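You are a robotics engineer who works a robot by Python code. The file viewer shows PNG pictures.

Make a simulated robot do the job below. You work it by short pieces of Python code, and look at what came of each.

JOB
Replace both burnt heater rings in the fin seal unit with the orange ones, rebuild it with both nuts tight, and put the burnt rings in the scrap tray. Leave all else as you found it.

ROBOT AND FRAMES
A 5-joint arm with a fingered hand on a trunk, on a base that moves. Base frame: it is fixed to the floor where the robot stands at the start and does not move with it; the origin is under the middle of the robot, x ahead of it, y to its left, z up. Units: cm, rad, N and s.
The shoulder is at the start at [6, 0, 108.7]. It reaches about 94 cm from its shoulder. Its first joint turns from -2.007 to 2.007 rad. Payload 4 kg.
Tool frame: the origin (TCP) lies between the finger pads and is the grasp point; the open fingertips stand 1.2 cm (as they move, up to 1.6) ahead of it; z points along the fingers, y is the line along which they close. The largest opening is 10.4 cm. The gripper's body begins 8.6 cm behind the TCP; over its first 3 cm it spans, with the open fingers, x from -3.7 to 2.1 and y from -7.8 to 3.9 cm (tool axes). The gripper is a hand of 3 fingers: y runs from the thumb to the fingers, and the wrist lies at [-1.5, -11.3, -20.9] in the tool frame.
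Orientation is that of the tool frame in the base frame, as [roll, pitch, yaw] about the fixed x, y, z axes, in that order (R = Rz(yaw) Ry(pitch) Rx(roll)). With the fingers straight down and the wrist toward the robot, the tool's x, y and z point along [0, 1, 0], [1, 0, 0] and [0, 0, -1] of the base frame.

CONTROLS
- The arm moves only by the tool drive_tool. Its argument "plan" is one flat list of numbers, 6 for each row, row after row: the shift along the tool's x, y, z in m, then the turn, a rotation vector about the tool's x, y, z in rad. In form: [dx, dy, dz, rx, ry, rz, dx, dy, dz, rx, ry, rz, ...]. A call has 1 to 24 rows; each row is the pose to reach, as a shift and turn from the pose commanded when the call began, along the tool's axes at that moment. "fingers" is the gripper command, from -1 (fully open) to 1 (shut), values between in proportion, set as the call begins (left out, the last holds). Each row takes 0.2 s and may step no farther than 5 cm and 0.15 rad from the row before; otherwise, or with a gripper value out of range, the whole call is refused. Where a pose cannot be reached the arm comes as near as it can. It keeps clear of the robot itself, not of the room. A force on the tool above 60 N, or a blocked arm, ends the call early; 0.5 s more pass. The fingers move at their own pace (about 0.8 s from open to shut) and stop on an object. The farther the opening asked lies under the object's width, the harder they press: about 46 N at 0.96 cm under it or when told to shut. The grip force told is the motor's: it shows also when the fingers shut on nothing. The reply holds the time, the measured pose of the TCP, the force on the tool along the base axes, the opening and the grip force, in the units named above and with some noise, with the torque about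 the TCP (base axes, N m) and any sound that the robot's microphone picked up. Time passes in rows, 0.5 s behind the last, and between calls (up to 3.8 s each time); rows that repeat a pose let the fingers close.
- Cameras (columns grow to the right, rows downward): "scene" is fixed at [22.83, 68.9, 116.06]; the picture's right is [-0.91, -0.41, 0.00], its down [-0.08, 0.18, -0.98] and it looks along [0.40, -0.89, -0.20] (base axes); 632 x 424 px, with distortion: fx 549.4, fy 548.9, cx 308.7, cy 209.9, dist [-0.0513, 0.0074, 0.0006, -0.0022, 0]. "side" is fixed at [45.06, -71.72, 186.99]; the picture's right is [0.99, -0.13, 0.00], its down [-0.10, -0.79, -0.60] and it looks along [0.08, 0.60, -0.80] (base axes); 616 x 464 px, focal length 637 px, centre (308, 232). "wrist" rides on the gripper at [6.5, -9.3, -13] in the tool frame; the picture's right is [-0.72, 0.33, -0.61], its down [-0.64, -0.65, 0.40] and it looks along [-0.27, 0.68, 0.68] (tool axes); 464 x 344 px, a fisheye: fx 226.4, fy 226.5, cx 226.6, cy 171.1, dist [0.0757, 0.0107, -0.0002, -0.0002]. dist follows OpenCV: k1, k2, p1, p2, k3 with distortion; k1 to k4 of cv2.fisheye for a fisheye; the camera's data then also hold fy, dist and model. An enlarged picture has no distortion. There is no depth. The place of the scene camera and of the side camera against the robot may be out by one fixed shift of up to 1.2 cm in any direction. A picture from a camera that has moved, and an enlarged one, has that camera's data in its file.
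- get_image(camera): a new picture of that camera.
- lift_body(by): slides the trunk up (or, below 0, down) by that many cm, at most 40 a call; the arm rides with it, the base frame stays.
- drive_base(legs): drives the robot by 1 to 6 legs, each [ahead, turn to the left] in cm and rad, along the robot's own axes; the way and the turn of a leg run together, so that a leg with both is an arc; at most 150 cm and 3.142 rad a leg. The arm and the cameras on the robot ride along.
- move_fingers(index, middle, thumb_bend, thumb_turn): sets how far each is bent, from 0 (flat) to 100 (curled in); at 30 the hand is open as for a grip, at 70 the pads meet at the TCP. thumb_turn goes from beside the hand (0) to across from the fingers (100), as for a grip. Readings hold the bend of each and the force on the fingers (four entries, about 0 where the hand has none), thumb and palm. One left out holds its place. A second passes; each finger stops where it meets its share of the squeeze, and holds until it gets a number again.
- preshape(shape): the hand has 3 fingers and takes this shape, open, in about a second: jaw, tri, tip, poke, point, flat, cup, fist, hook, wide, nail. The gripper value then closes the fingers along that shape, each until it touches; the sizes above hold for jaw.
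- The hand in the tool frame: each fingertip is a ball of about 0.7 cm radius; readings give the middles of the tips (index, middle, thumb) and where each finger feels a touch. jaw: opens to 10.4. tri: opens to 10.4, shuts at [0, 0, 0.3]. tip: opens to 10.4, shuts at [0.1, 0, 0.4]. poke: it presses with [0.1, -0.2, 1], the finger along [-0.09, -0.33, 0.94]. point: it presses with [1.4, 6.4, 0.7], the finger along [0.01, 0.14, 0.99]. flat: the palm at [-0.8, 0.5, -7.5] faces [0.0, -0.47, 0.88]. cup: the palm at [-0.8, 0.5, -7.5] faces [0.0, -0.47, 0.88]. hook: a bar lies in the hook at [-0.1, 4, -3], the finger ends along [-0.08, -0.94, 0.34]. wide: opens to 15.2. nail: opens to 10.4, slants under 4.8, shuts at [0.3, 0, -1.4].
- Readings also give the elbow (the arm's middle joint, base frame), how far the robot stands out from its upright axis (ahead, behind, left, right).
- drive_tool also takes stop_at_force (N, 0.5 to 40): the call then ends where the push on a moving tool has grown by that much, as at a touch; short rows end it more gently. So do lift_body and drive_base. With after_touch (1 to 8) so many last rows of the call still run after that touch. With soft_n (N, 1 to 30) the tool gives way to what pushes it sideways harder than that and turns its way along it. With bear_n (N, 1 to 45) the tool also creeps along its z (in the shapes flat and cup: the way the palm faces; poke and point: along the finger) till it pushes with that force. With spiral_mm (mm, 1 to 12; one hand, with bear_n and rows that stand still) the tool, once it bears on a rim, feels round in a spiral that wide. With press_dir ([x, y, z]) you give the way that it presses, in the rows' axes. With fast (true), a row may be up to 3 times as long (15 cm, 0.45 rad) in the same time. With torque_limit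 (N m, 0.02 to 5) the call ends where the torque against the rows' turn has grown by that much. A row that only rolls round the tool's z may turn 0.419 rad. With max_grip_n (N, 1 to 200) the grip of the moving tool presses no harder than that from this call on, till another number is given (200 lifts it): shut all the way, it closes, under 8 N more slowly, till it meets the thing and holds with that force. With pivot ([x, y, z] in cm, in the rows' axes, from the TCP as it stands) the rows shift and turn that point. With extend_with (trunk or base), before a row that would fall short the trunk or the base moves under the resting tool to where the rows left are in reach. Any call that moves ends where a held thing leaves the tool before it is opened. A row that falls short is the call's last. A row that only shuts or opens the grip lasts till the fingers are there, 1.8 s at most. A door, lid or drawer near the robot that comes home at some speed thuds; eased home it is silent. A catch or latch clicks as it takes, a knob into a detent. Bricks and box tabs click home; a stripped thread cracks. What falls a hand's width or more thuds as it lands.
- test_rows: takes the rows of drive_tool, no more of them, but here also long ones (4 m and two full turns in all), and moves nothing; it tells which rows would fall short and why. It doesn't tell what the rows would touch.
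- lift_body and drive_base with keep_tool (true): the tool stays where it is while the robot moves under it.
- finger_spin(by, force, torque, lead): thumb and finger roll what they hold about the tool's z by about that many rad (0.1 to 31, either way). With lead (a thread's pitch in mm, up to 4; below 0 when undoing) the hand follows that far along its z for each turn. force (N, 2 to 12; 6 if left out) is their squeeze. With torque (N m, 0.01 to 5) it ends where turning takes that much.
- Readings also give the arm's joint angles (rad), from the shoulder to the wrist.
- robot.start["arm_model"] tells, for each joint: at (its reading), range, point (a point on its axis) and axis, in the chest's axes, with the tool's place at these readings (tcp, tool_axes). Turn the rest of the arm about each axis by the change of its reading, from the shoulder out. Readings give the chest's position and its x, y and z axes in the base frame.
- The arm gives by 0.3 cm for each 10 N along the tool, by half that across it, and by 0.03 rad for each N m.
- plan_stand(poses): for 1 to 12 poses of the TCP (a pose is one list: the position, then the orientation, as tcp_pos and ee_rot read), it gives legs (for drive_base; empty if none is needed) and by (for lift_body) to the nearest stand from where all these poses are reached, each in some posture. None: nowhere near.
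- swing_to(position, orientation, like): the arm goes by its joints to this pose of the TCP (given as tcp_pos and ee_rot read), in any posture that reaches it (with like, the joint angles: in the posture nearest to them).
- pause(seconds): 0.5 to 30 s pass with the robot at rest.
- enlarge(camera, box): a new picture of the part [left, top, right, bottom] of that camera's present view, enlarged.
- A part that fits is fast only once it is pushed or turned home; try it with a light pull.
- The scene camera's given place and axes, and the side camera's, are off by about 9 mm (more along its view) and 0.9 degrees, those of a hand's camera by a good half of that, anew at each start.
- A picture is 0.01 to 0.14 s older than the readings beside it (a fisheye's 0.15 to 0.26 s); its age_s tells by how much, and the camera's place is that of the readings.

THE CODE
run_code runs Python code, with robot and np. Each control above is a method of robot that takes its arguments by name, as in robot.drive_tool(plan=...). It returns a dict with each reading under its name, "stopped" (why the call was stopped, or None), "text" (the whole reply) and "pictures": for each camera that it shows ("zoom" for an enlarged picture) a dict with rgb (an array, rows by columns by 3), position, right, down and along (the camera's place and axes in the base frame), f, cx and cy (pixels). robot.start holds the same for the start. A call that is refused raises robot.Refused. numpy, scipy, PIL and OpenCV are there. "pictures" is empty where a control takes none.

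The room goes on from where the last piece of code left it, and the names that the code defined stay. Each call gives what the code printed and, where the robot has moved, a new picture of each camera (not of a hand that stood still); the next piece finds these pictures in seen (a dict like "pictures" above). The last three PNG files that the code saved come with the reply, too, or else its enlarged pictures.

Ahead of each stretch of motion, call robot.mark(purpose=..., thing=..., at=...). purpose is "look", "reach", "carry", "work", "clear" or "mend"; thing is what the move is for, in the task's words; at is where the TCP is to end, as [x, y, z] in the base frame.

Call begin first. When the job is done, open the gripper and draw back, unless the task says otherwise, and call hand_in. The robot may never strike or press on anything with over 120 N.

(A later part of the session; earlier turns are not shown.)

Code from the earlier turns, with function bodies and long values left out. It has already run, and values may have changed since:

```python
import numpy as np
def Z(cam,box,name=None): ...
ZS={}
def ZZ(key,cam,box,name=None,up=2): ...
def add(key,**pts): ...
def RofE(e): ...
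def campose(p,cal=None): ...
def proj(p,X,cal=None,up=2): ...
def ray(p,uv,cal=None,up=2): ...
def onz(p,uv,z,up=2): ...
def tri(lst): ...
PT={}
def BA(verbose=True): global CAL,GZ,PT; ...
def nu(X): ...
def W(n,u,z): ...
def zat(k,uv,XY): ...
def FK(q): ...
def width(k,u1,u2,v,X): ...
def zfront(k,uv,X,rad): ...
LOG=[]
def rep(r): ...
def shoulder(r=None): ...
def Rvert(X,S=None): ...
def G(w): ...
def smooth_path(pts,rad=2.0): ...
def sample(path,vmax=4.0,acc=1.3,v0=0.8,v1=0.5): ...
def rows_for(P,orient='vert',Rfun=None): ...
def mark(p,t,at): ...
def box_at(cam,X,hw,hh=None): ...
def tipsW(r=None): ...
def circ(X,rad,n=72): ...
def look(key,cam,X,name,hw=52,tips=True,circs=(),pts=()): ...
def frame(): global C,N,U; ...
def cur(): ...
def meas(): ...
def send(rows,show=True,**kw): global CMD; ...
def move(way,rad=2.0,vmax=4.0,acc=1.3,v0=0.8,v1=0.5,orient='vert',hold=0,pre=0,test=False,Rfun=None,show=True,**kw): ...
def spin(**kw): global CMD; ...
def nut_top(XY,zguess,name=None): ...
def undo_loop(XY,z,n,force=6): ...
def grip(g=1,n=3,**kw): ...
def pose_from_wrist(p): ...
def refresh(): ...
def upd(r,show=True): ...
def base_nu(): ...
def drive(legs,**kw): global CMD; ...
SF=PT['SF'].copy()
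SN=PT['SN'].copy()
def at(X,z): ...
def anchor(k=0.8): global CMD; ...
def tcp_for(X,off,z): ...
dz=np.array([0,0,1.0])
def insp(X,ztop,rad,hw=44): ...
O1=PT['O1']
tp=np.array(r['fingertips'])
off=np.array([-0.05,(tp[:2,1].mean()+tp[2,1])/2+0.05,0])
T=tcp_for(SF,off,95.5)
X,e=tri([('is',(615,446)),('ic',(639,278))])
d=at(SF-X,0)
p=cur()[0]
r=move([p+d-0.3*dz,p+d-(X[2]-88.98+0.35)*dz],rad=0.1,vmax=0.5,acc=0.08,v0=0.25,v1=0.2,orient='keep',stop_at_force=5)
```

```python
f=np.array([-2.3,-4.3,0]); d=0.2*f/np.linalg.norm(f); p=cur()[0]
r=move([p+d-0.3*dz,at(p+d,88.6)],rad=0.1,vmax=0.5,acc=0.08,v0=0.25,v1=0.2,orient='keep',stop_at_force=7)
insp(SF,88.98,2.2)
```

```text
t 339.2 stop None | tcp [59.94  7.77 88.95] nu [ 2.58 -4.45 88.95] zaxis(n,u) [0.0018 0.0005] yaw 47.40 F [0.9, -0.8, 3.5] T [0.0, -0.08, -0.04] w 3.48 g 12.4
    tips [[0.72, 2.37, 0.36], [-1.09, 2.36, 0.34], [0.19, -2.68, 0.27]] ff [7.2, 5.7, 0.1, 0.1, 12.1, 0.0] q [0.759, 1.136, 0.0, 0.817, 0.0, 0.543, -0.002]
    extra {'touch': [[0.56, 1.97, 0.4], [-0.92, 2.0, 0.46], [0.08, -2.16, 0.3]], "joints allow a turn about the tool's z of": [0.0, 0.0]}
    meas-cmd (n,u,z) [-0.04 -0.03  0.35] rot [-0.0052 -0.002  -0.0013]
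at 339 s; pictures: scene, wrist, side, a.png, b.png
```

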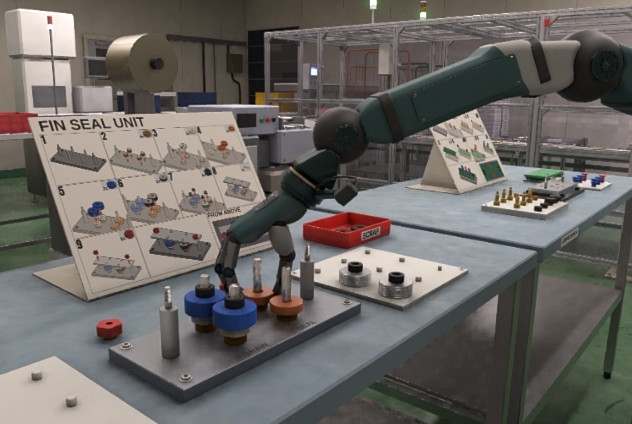

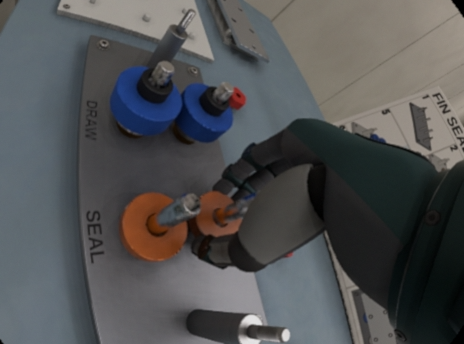

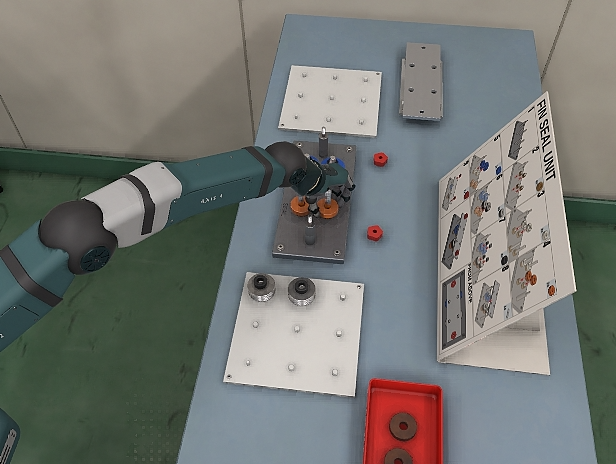

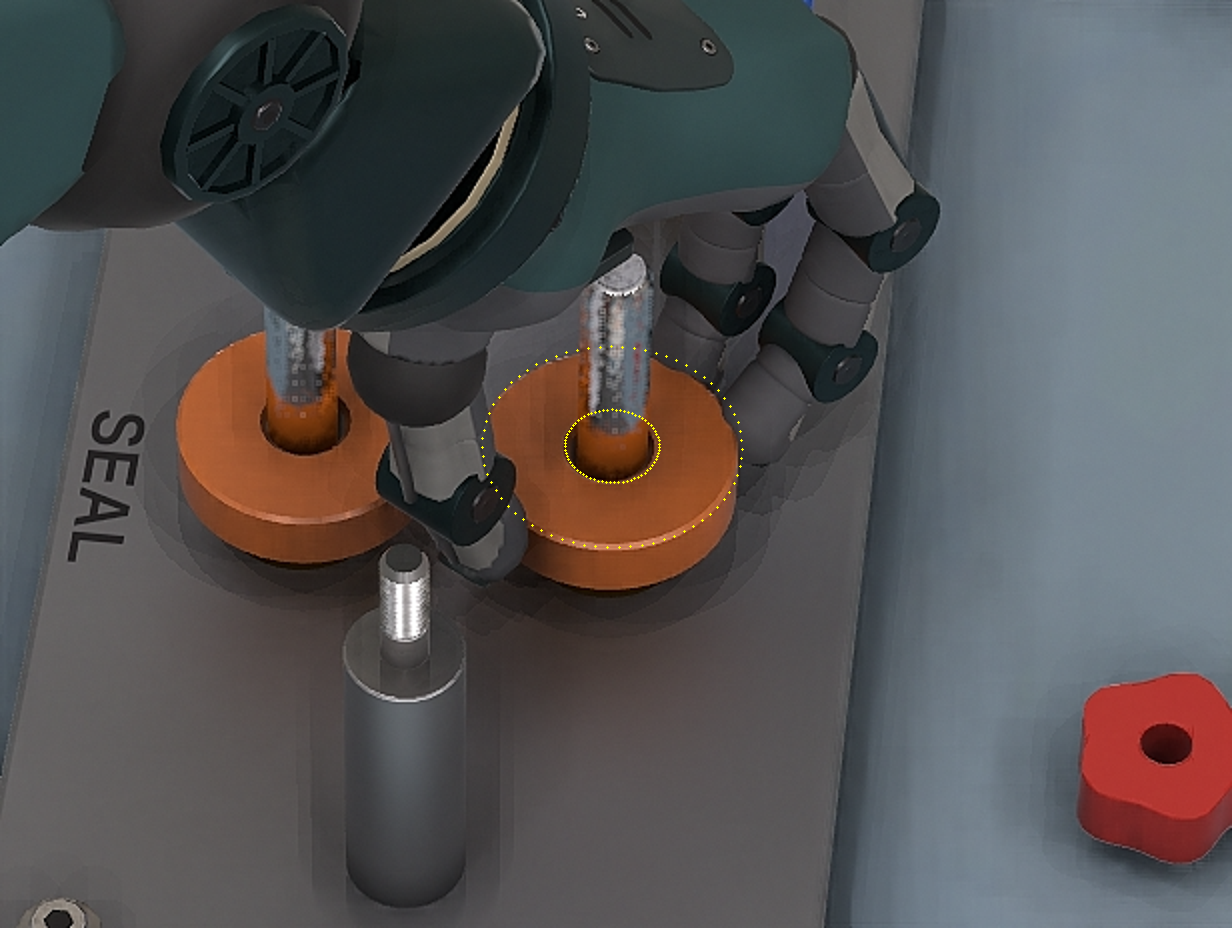

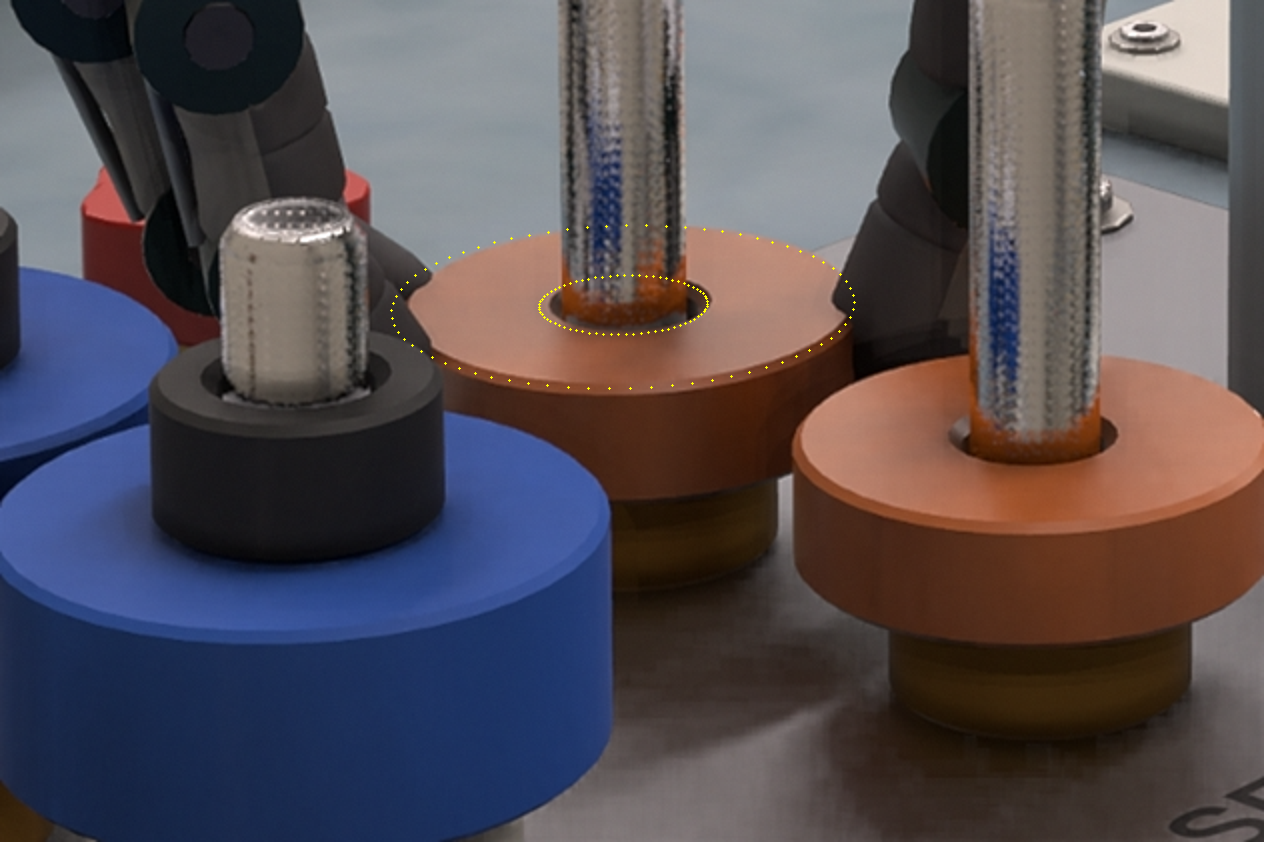

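```python
WN=onz(ZS['ws'],(336,473),87.77); WF=onz(ZS['ws'],(884,530),87.77)
print(nu(WN),nu(onz(ZS['ws'],(319,414),88.97)),nu(WF),nu(onz(ZS['ws'],(882,479),88.97)))
mark('clear','second orange ring',cur()[0]+[0,0,9])
r=grip(G(5.5),1)
anchor(0.6)
mark('reach','near seal wheel',at(WN,87.25))
r=move([at(cur()[0],99),at(WN,98),at(WN,89.3)],rad=[3.3,4.5],v1=0.4,fingers=G(6.2))
anchor(0.5)
r=move([at(WN,88.7),at(WN,87.25)],rad=0.3,vmax=0.5,v0=0.5,v1=0.3,stop_at_force=3)
if not r['stopped']: r=grip(1,2,max_grip_n=16)
look('o2s','side',WN+dz,'a.png'); look('o2c','scene',WN,'b.png',hw=44);
```

```text
[ -7.59 -23.5   87.77] [ -7.76 -23.35  88.97] [ -0.15 -23.52  87.77] [ -0.16 -23.48  88.97]
t 340.3 stop None | tcp [60.01  7.8  88.7 ] nu [ 2.63 -4.4  88.7 ] zaxis(n,u) [ 0.0005 -0.001 ] yaw 47.46 F [-0.4, 0.6, -0.1] T [0.01, 0.01, 0.02] w 5.54 g 0.0
    tips [[0.59, 3.49, 0.44], [-1.1, 3.48, 0.46], [-0.08, -3.6, 0.27]] ff [0.1, 0.0, 0.0, 0.0, 0.1, 0.0] q [0.759, 1.14, 0.0, 0.817, 0.0, 0.543, -0.002]
    extra {'mean force': [-0.01, -0.26, 1.21], "joints allow a turn about the tool's z of": [0.0, 0.0]}
    meas-cmd (n,u,z) [0.02 0.01 0.1 ] rot [-0.0032 -0.002  -0.0023]
t 343.1 stop None | tcp [45.06 -7.78 89.15] nu [ -7.71 -23.35  89.15] zaxis(n,u) [-0.0032  0.0012] yaw 41.55 F [0.3, -0.2, -1.6] T [0.02, -0.01, 0.01] w 6.14 g 0.0
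    tips [[0.64, 3.82, 0.36], [-0.99, 3.78, 0.5], [-0.02, -3.93, 0.27]] ff [0.0, 0.1, 0.0, 0.0, 0.0, 0.1] q [0.855, 0.552, 0.0, 1.923, 0.0, 0.021, 0.005]
    extra {"joints allow a turn about the tool's z of": [0.0, 0.0]}
    meas-cmd (n,u,z) [-0.12  0.15 -0.15] rot [0.0016 0.003  0.0023]
t 344.4 stop None | tcp [45.06 -7.88 87.4 ] nu [ -7.69 -23.45  87.4 ] zaxis(n,u) [-0.0034 -0.0016] yaw 41.55 F [-0.3, 0.7, 0.0] T [0.0, -0.02, 0.02] w 6.14 g 0.1
    tips [[0.64, 3.82, 0.36], [-0.99, 3.78, 0.5], [-0.02, -3.93, 0.27]] ff [0.0, 0.1, 0.0, 0.1, 0.0, 0.0] q [0.857, 0.588, 0.0, 1.925, 0.0, -0.017, 0.003]
    extra {"joints allow a turn about the tool's z of": [0.0, 0.0]}
    meas-cmd (n,u,z) [-0.1   0.05  0.15] rot [0.0036 0.001  0.0023]
t 345.8 stop None | tcp [45.15 -7.96 87.25] nu [ -7.58 -23.5   87.25] zaxis(n,u) [-0.0019 -0.0003] yaw 41.55 F [0.6, -0.1, -0.5] T [-0.03, 0.02, -0.01] w 4.32 g 15.7
    tips [[0.56, 2.81, 0.39], [-1.08, 2.85, 0.34], [0.07, -3.01, 0.3]] ff [9.0, 5.2, 0.0, 0.0, 13.7, 0.0] q [0.857, 0.59, 0.0, 1.925, 0.0, -0.019, 0.003]
    extra {'mean force': [0.28, 0.41, 0.01], 'touch': [[0.36, 2.43, 0.43], [-1.13, 2.36, 0.22], [-0.1, -2.47, 0.29]], "joints allow a turn about the tool's z of": [0.0, 0.0]}
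    meas-cmd (n,u,z) [ 0.01 -0.01  0.  ] rot [0.0016 0.001  0.0023]
o2s tip [758. 416.] o2s tip [817. 486.] o2s tip [458. 615.] 
o2c tip [362. 517.] o2c tip [336. 460.] o2c tip [899. 492.]
at 346 s; pictures: scene, wrist, side, a.png, b.png
```

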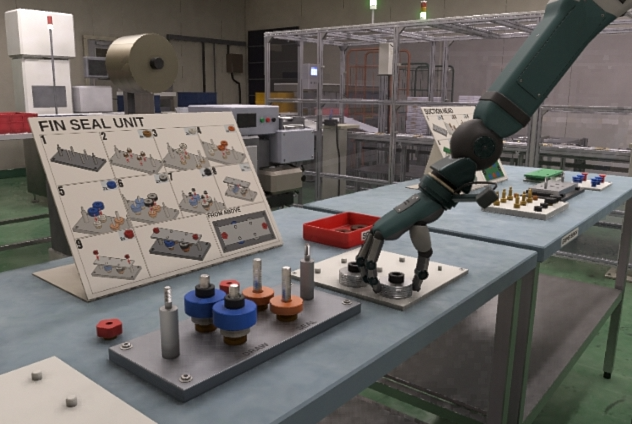

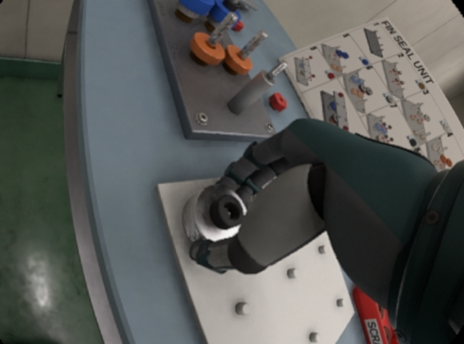

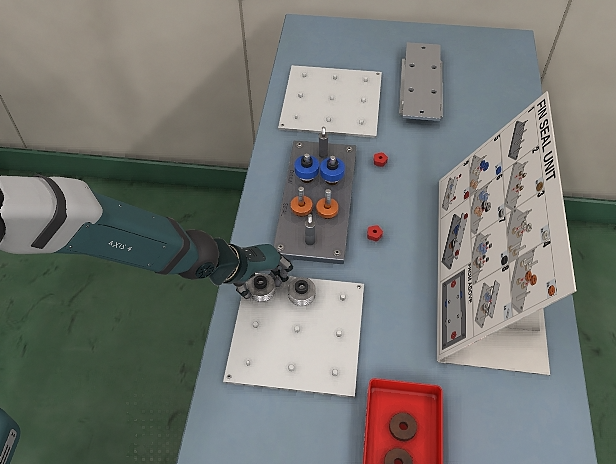

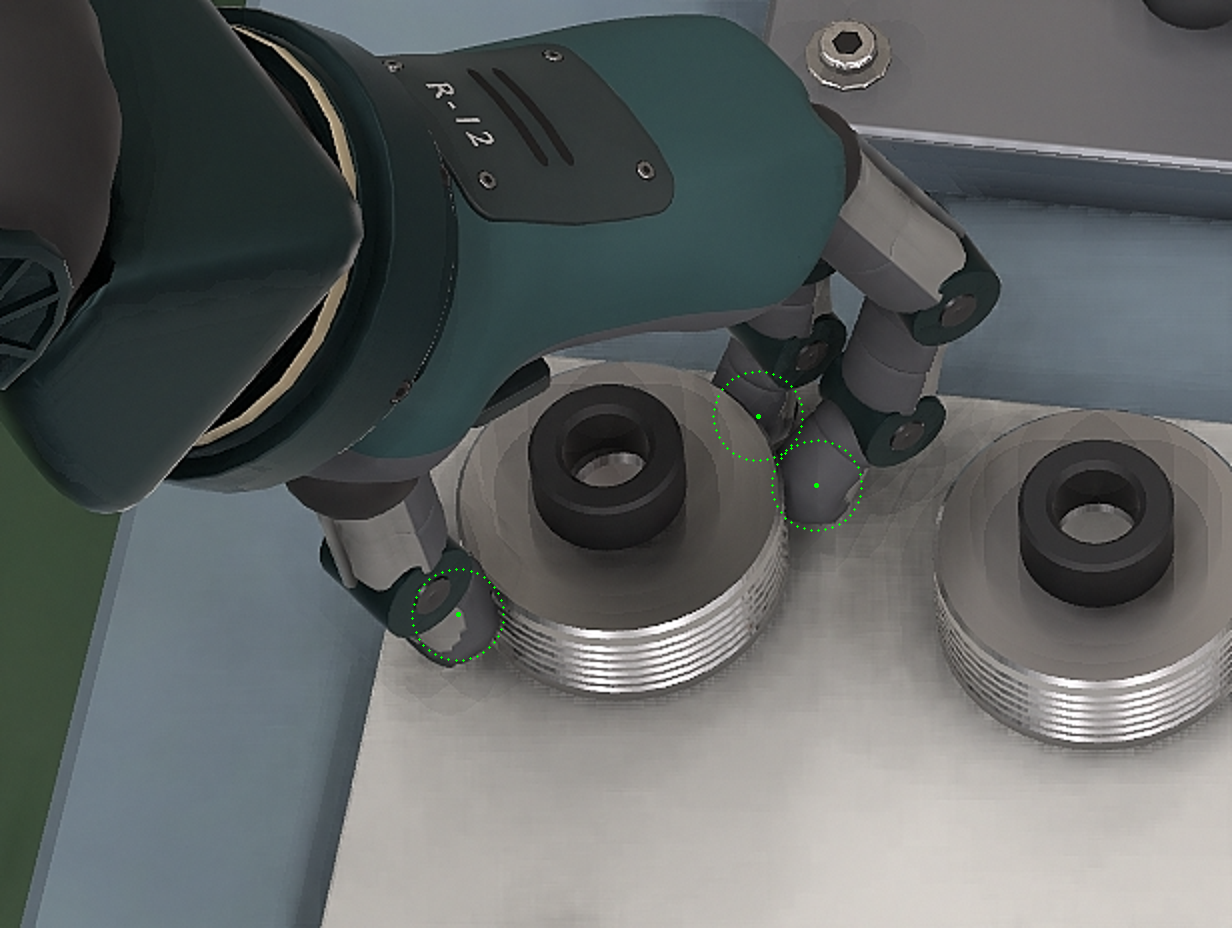

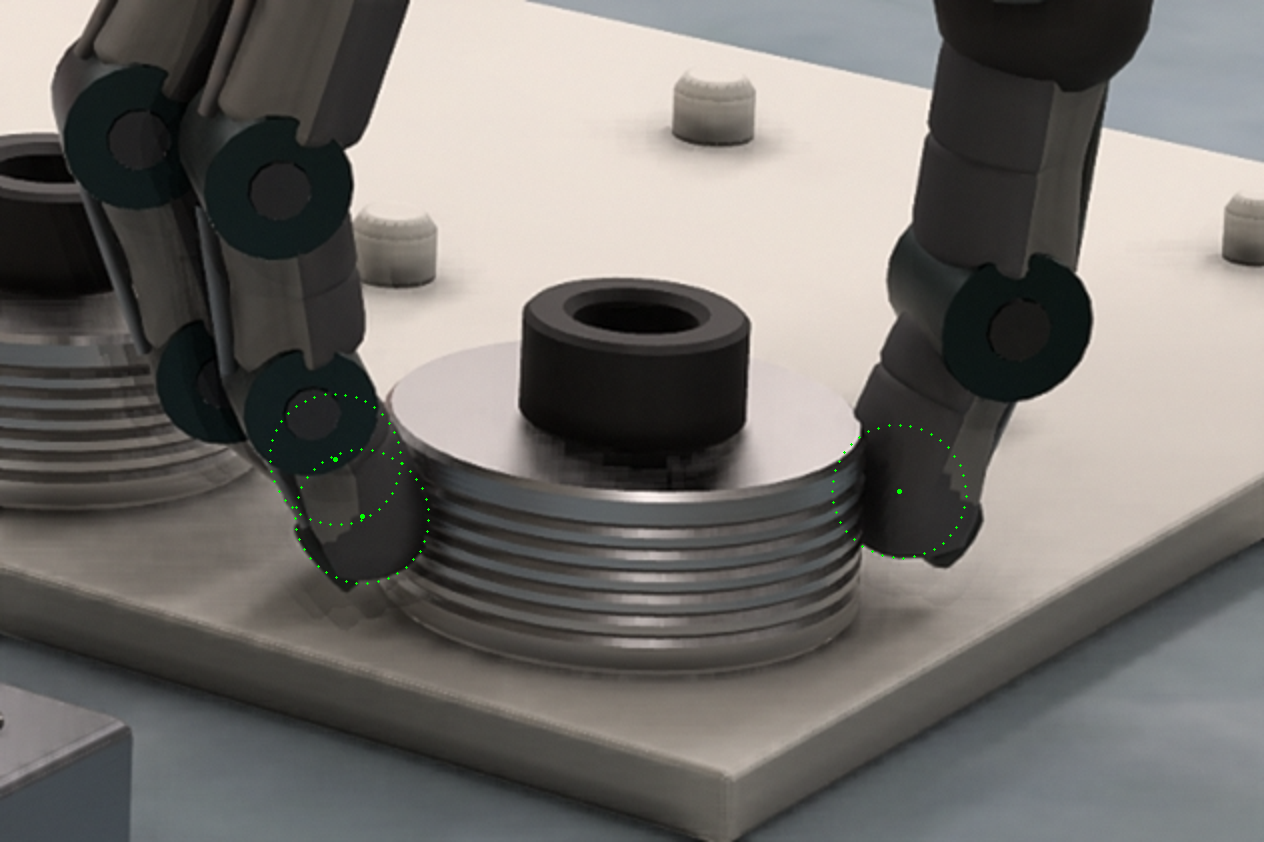

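```python
T=tcp_for(SN,np.array([-0.05,-0.05,0]),95.8)
mark('carry','near seal wheel',at(T,90.45))
r=move([at(cur()[0],98.3),at(T,98.3),T],rad=[5,2.2],vmax=2.8,v0=0.3,v1=0.3,acc=0.6)
def inspw(X,ztop):
    cs=[(at(X,ztop),2.55),(at(X,ztop+1.2),1.2)]
    look('is','side',at(X,ztop),'a.png',circs=cs,tips=False); look('ic','scene',at(X,ztop-1.0),'b.png',hw=44,circs=cs,tips=False)
inspw(SN,96.2)
```

```text
t 347.6 stop stopped in row 7: the held thing left the tool; the commanded pose is now the measured one | tcp [45.68 -7.   96.86] nu [ -7.32 -22.44  96.86] zaxis(n,u) [-0.0007  0.0061] yaw 41.95 F [0.0, -0.7, 0.4] T [0.0, -0.04, -0.02] w 1.49 g 0.0
    tips [[0.63, 1.37, 0.42], [-1.14, 1.48, 0.35], [-0.02, -1.5, 0.32]] ff [0.0, 0.0, 0.1, 0.0, 0.1, 0.1] q [0.845, 0.429, 0.0, 1.855, 0.0, 0.206, 0.007]
    extra {"joints allow a turn about the tool's z of": [0.0, 0.0], 'stopped in row 7': 'the held thing left the tool; the commanded pose is now the measured one'}
at 349 s; pictures: scene, wrist, side, a.png, b.png
```

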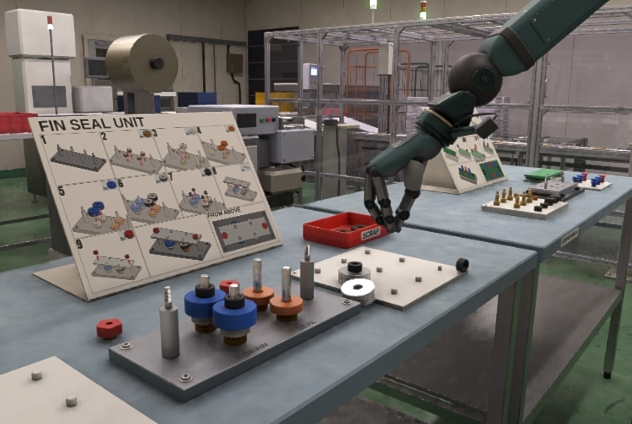

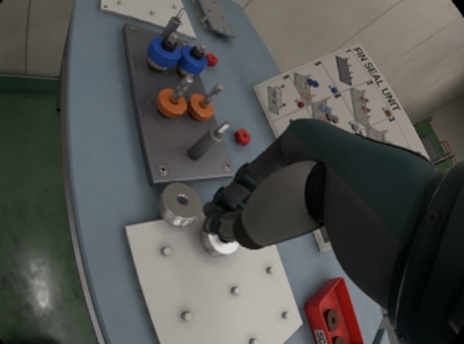

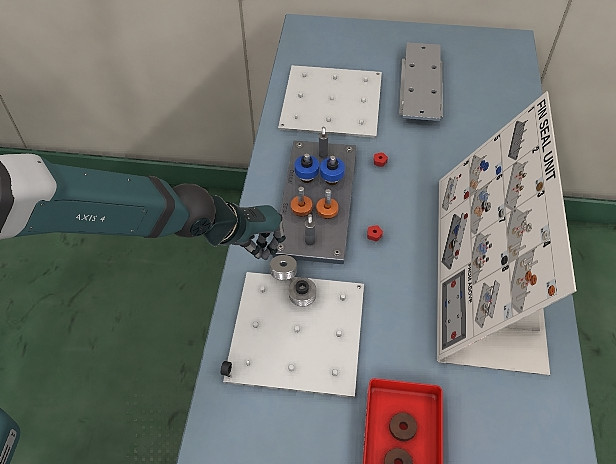

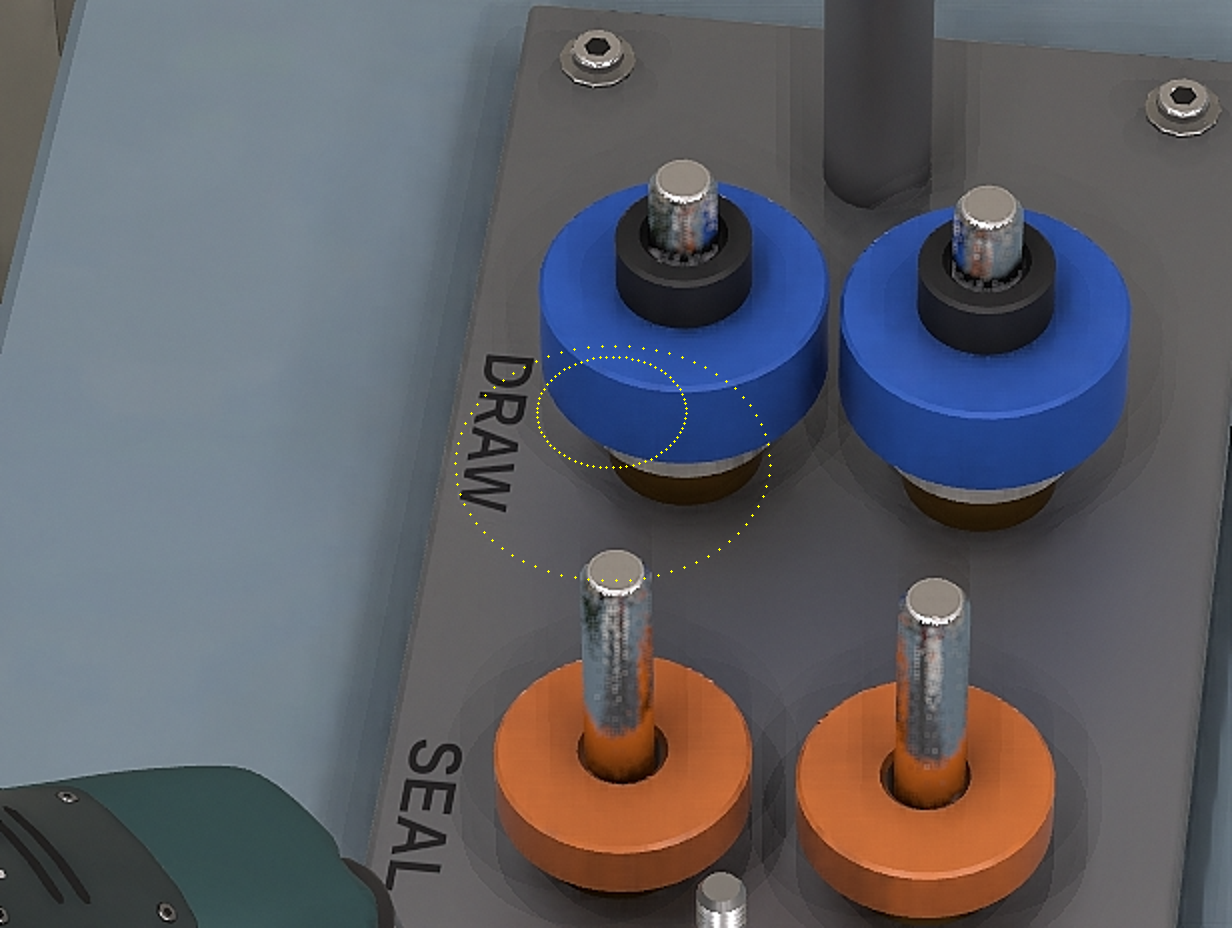

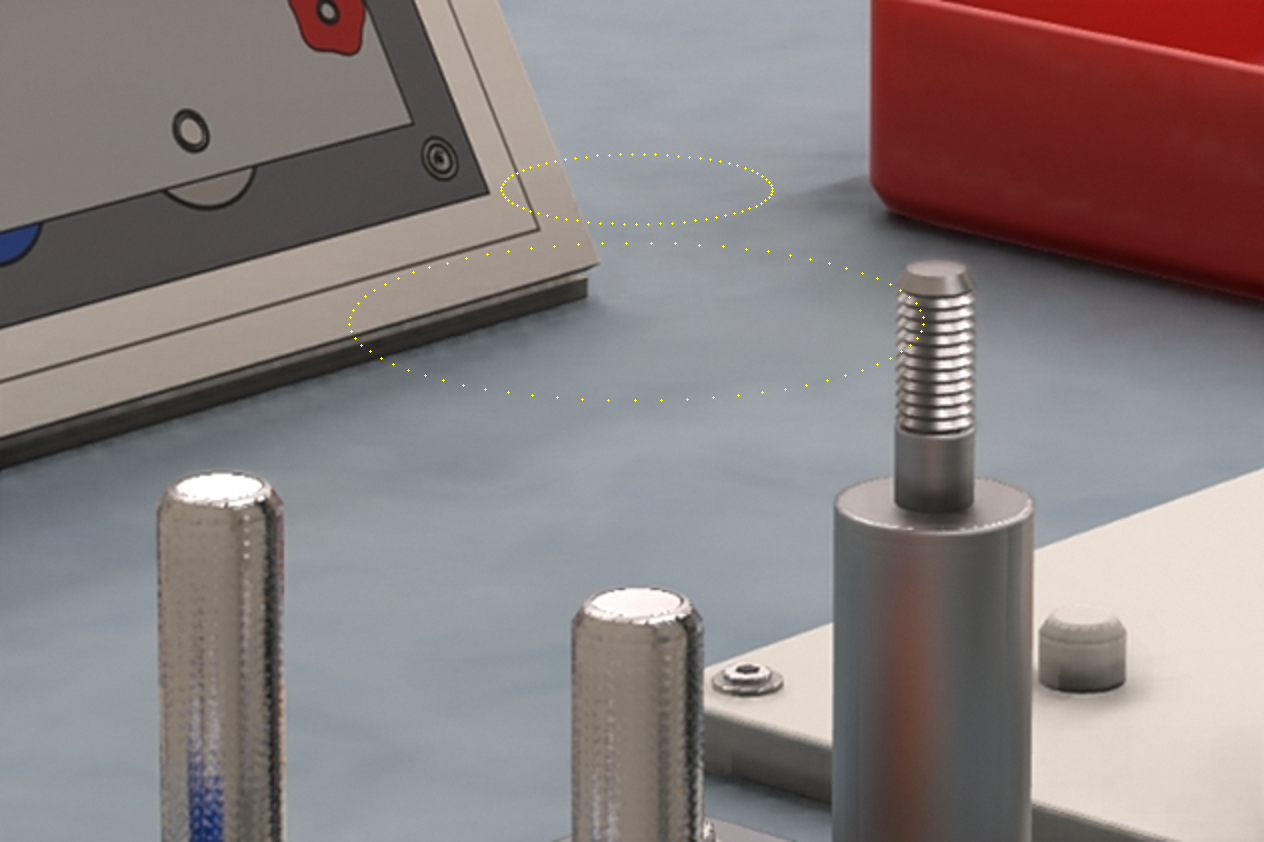

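```python
p=ZZ('m1s','side',[250,235,330,315],'a.png'); p=ZZ('m1c','scene',[325,255,405,315],'b.png'); p=ZZ('m2s','side',[190,335,270,395],'c.png')
```

```text
at 352 s; pictures: a.png, b.png, c.png
```

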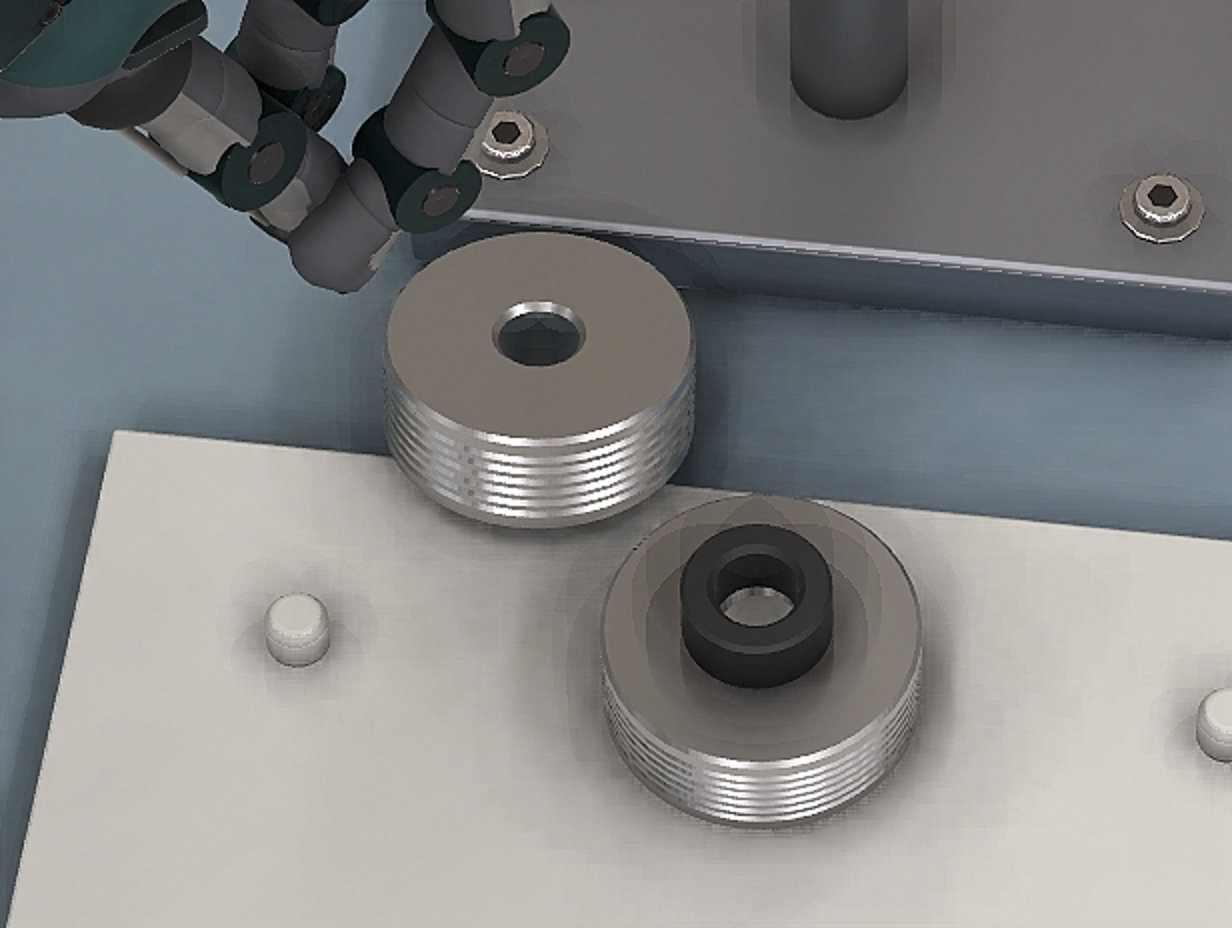

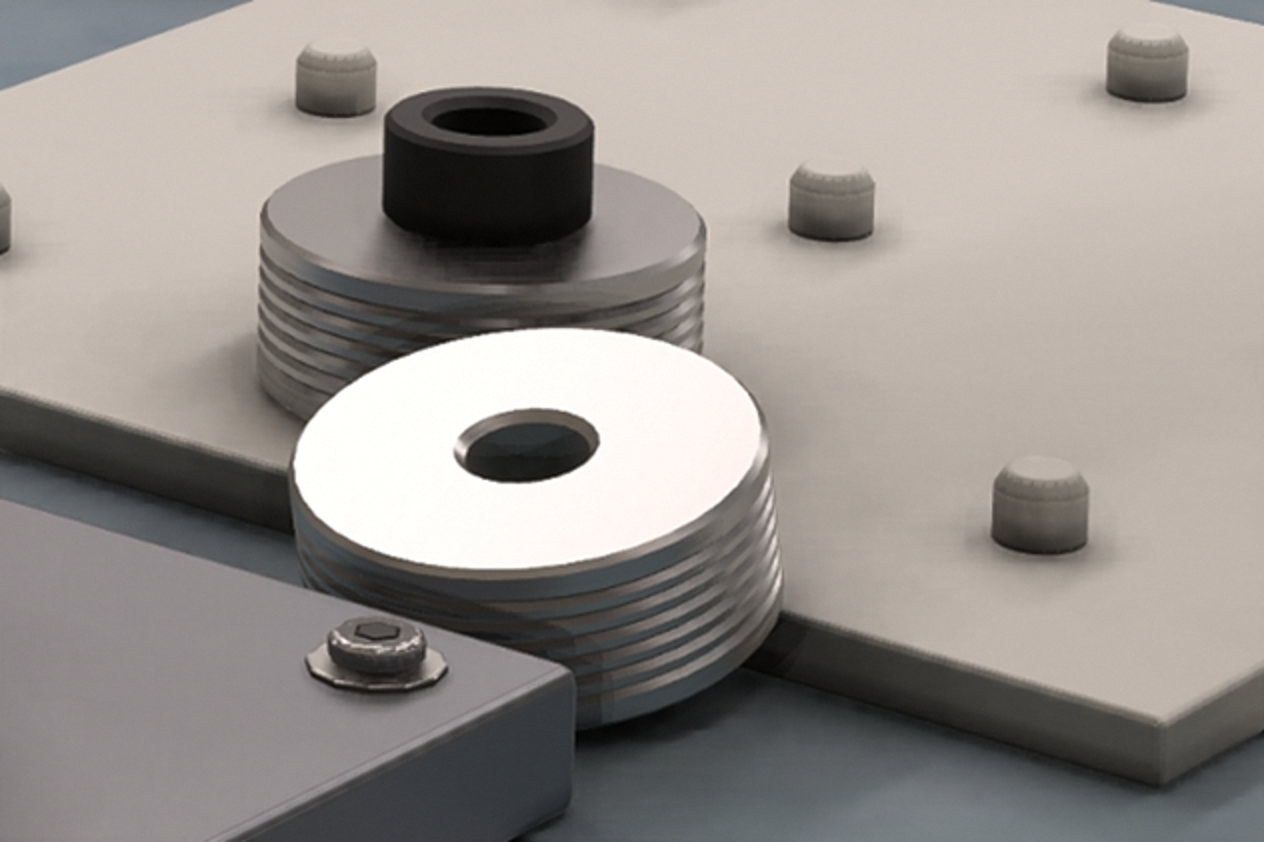

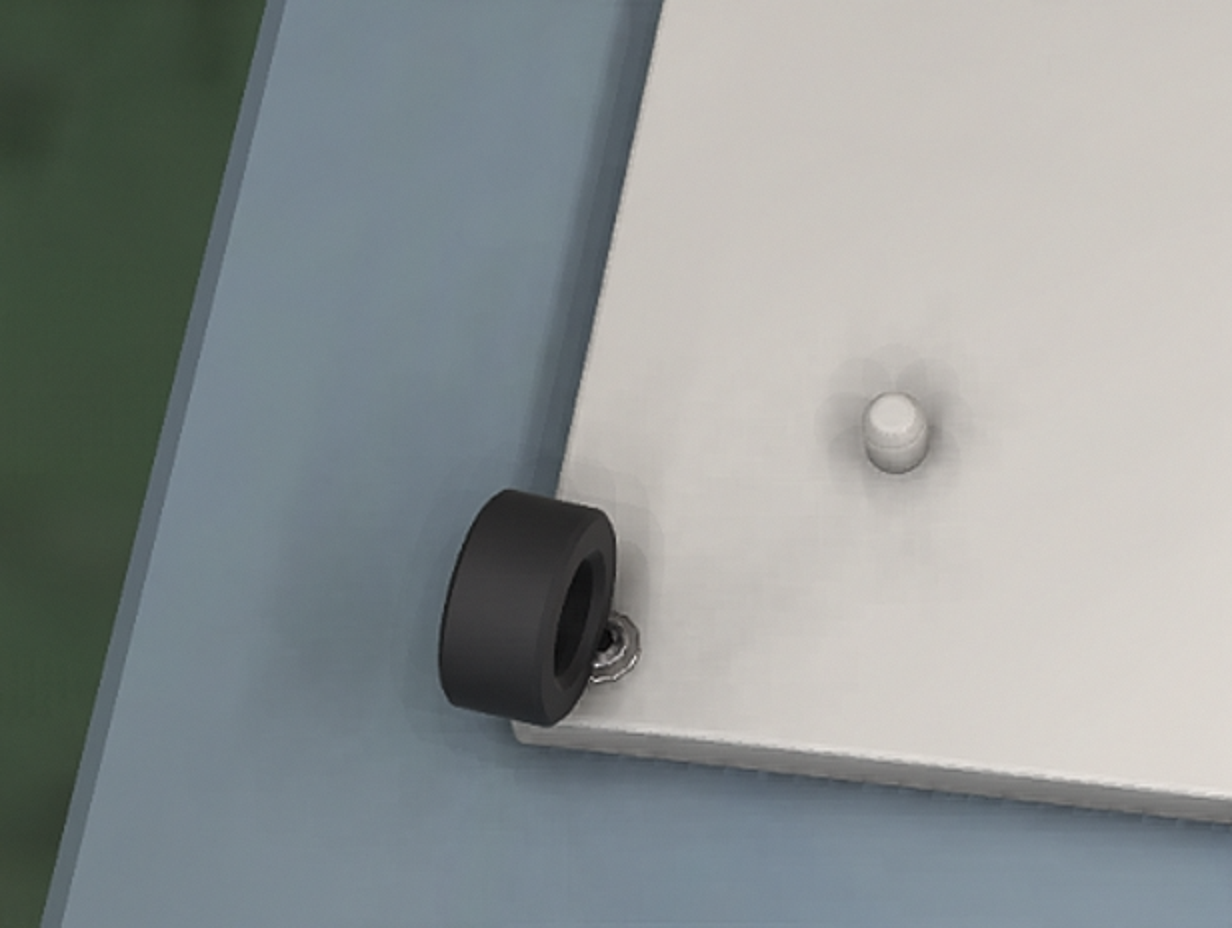

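```python
p=ZZ('m2c','scene',[425,240,505,293],'a.png'); p=ZZ('m1w','wrist',[120,140,280,300],'b.png'); p=ZZ('m3s','side',[190,335,270,395],'c.png')
for r_ in LOG[-3:]: print(r_['text'][:1500]); print()
```

```text
t: 344.4
tcp_pos: [45.06, -7.88, 87.4]
ee_rot: [-3.138, -0.001, 2.031]
force: [-0.3, 0.7, 0.0]
wrist_torque: [0.0, -0.02, 0.02]
gripper_width: 6.14
grasp_force: 0.1
shape: jaw
bend: [46.0, 47.0, 47.0, 100.0]
finger forces: [0.0, 0.1, 0.0, 0.1, 0.0, 0.0]
fingertips: [[0.64, 3.82, 0.36], [-0.99, 3.78, 0.5], [-0.02, -3.93, 0.27]]
joint angles: [0.857, 0.588, 0.0, 1.925, 0.0, -0.017, 0.003]
elbow: [14.14, -25.16, 134.75]
joints allow a turn about the tool's z of: [0.0, 0.0]
trunk travel left (down, up): [-60.0, 39.0]
robot x, y, heading: [-7.32, -40.52, 1.32]
stands out: [49.5, 28.6, 32.6, 48.8]
chest position: [-6.86, -40.62, 108.61]
chest axes: [[0.2488, 0.9686, -0.0001], [-0.9686, 0.2488, 0.0001], [0.0001, 0.0, 1.0]]

t: 345.8
tcp_pos: [45.15, -7.96, 87.25]
ee_rot: [-3.14, -0.001, 2.031]
force: [0.6, -0.1, -0.5]
mean force: [0.28, 0.41, 0.01]
wrist_torque: [-0.03, 0.02, -0.01]
gripper_width: 4.32
grasp_force: 15.7
shape: jaw
bend: [54.0, 54.0, 53.0, 100.0]
finger forces: [9.0, 5.2, 0.0, 0.0, 13.7, 0.0]
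fingertips: [[0.56, 2.81, 0.39], [-1.08, 2.85, 0.34], [0.07, -3.01, 0.3]]
touch: [[0.36, 2.43, 0.43], [-1.13, 2.36, 0.22], [-0.1, -2.47, 0.29]]
joint angles: [0.857, 0.59, 0.0, 1.925, 0.0, -0.019, 0.003]
elbow: [14.14, -25.16, 134.75]
joints allow a turn about the tool's z of: [0.0, 0.0]
trunk travel left (down, up): [-60.0, 39.0]
robot x, y, heading: [-7.32, -40.52, 1.32]
stands out: [49.3, 28.6, 32.6, 48.4]
chest position: [-6.86, -40.61, 108.61]
chest axes: [[0.2487, 0.9686, -0.0001], [-0.9686, 0.2487, 0.0001], [0.0001, 0.0001, 1.0]]

t: 347.6
tcp_pos: [45.68, -7.0, 96.86]
ee_rot: [3.138, -0.005, 2.038]
force: [0.0, -0.7, 0.4]
wrist_torque: [0.0, -0.04, -0.02]
gripper_width: 1.49
grasp_force: 0.0
shape: jaw
bend: [65.0, 64.0, 65.0, 100.0]
finger forces: [0.0, 0.0, 0.1, 0.0, 0.1, 0.1]
fingertips: [[0.63, 1.37, 0.42], [-1.14, 1.48, 0.35], [-0.02, -1.5, 0.32]]
joint angles: [0.845, 0.429, 0.0, 1.855, 0.0, 0.206, 0.007]
elbow: [10.58, -26.94, 137.89]
joints allow a turn about the tool's z of: [0.0, 0.0]
trunk travel left (down, up): [-60.0, 39.0]
robot x, y, heading: [-7.32, -40.52, 1.32]
stands out: [49.8, 28.6, 32.6, 47.9]
chest position: [-6.78, -40.74, 108.7]
chest axes: [[0.2488, 0.9686, 0.0008], [-0.9686, 0.2488, -0.0003], [-0.0005, -0.0006, 1.0]]
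stopped in row 7: the held thing left the tool; the commanded pose is now the measured one
at 355 s; pictures: a.png, b.png, c.png
```

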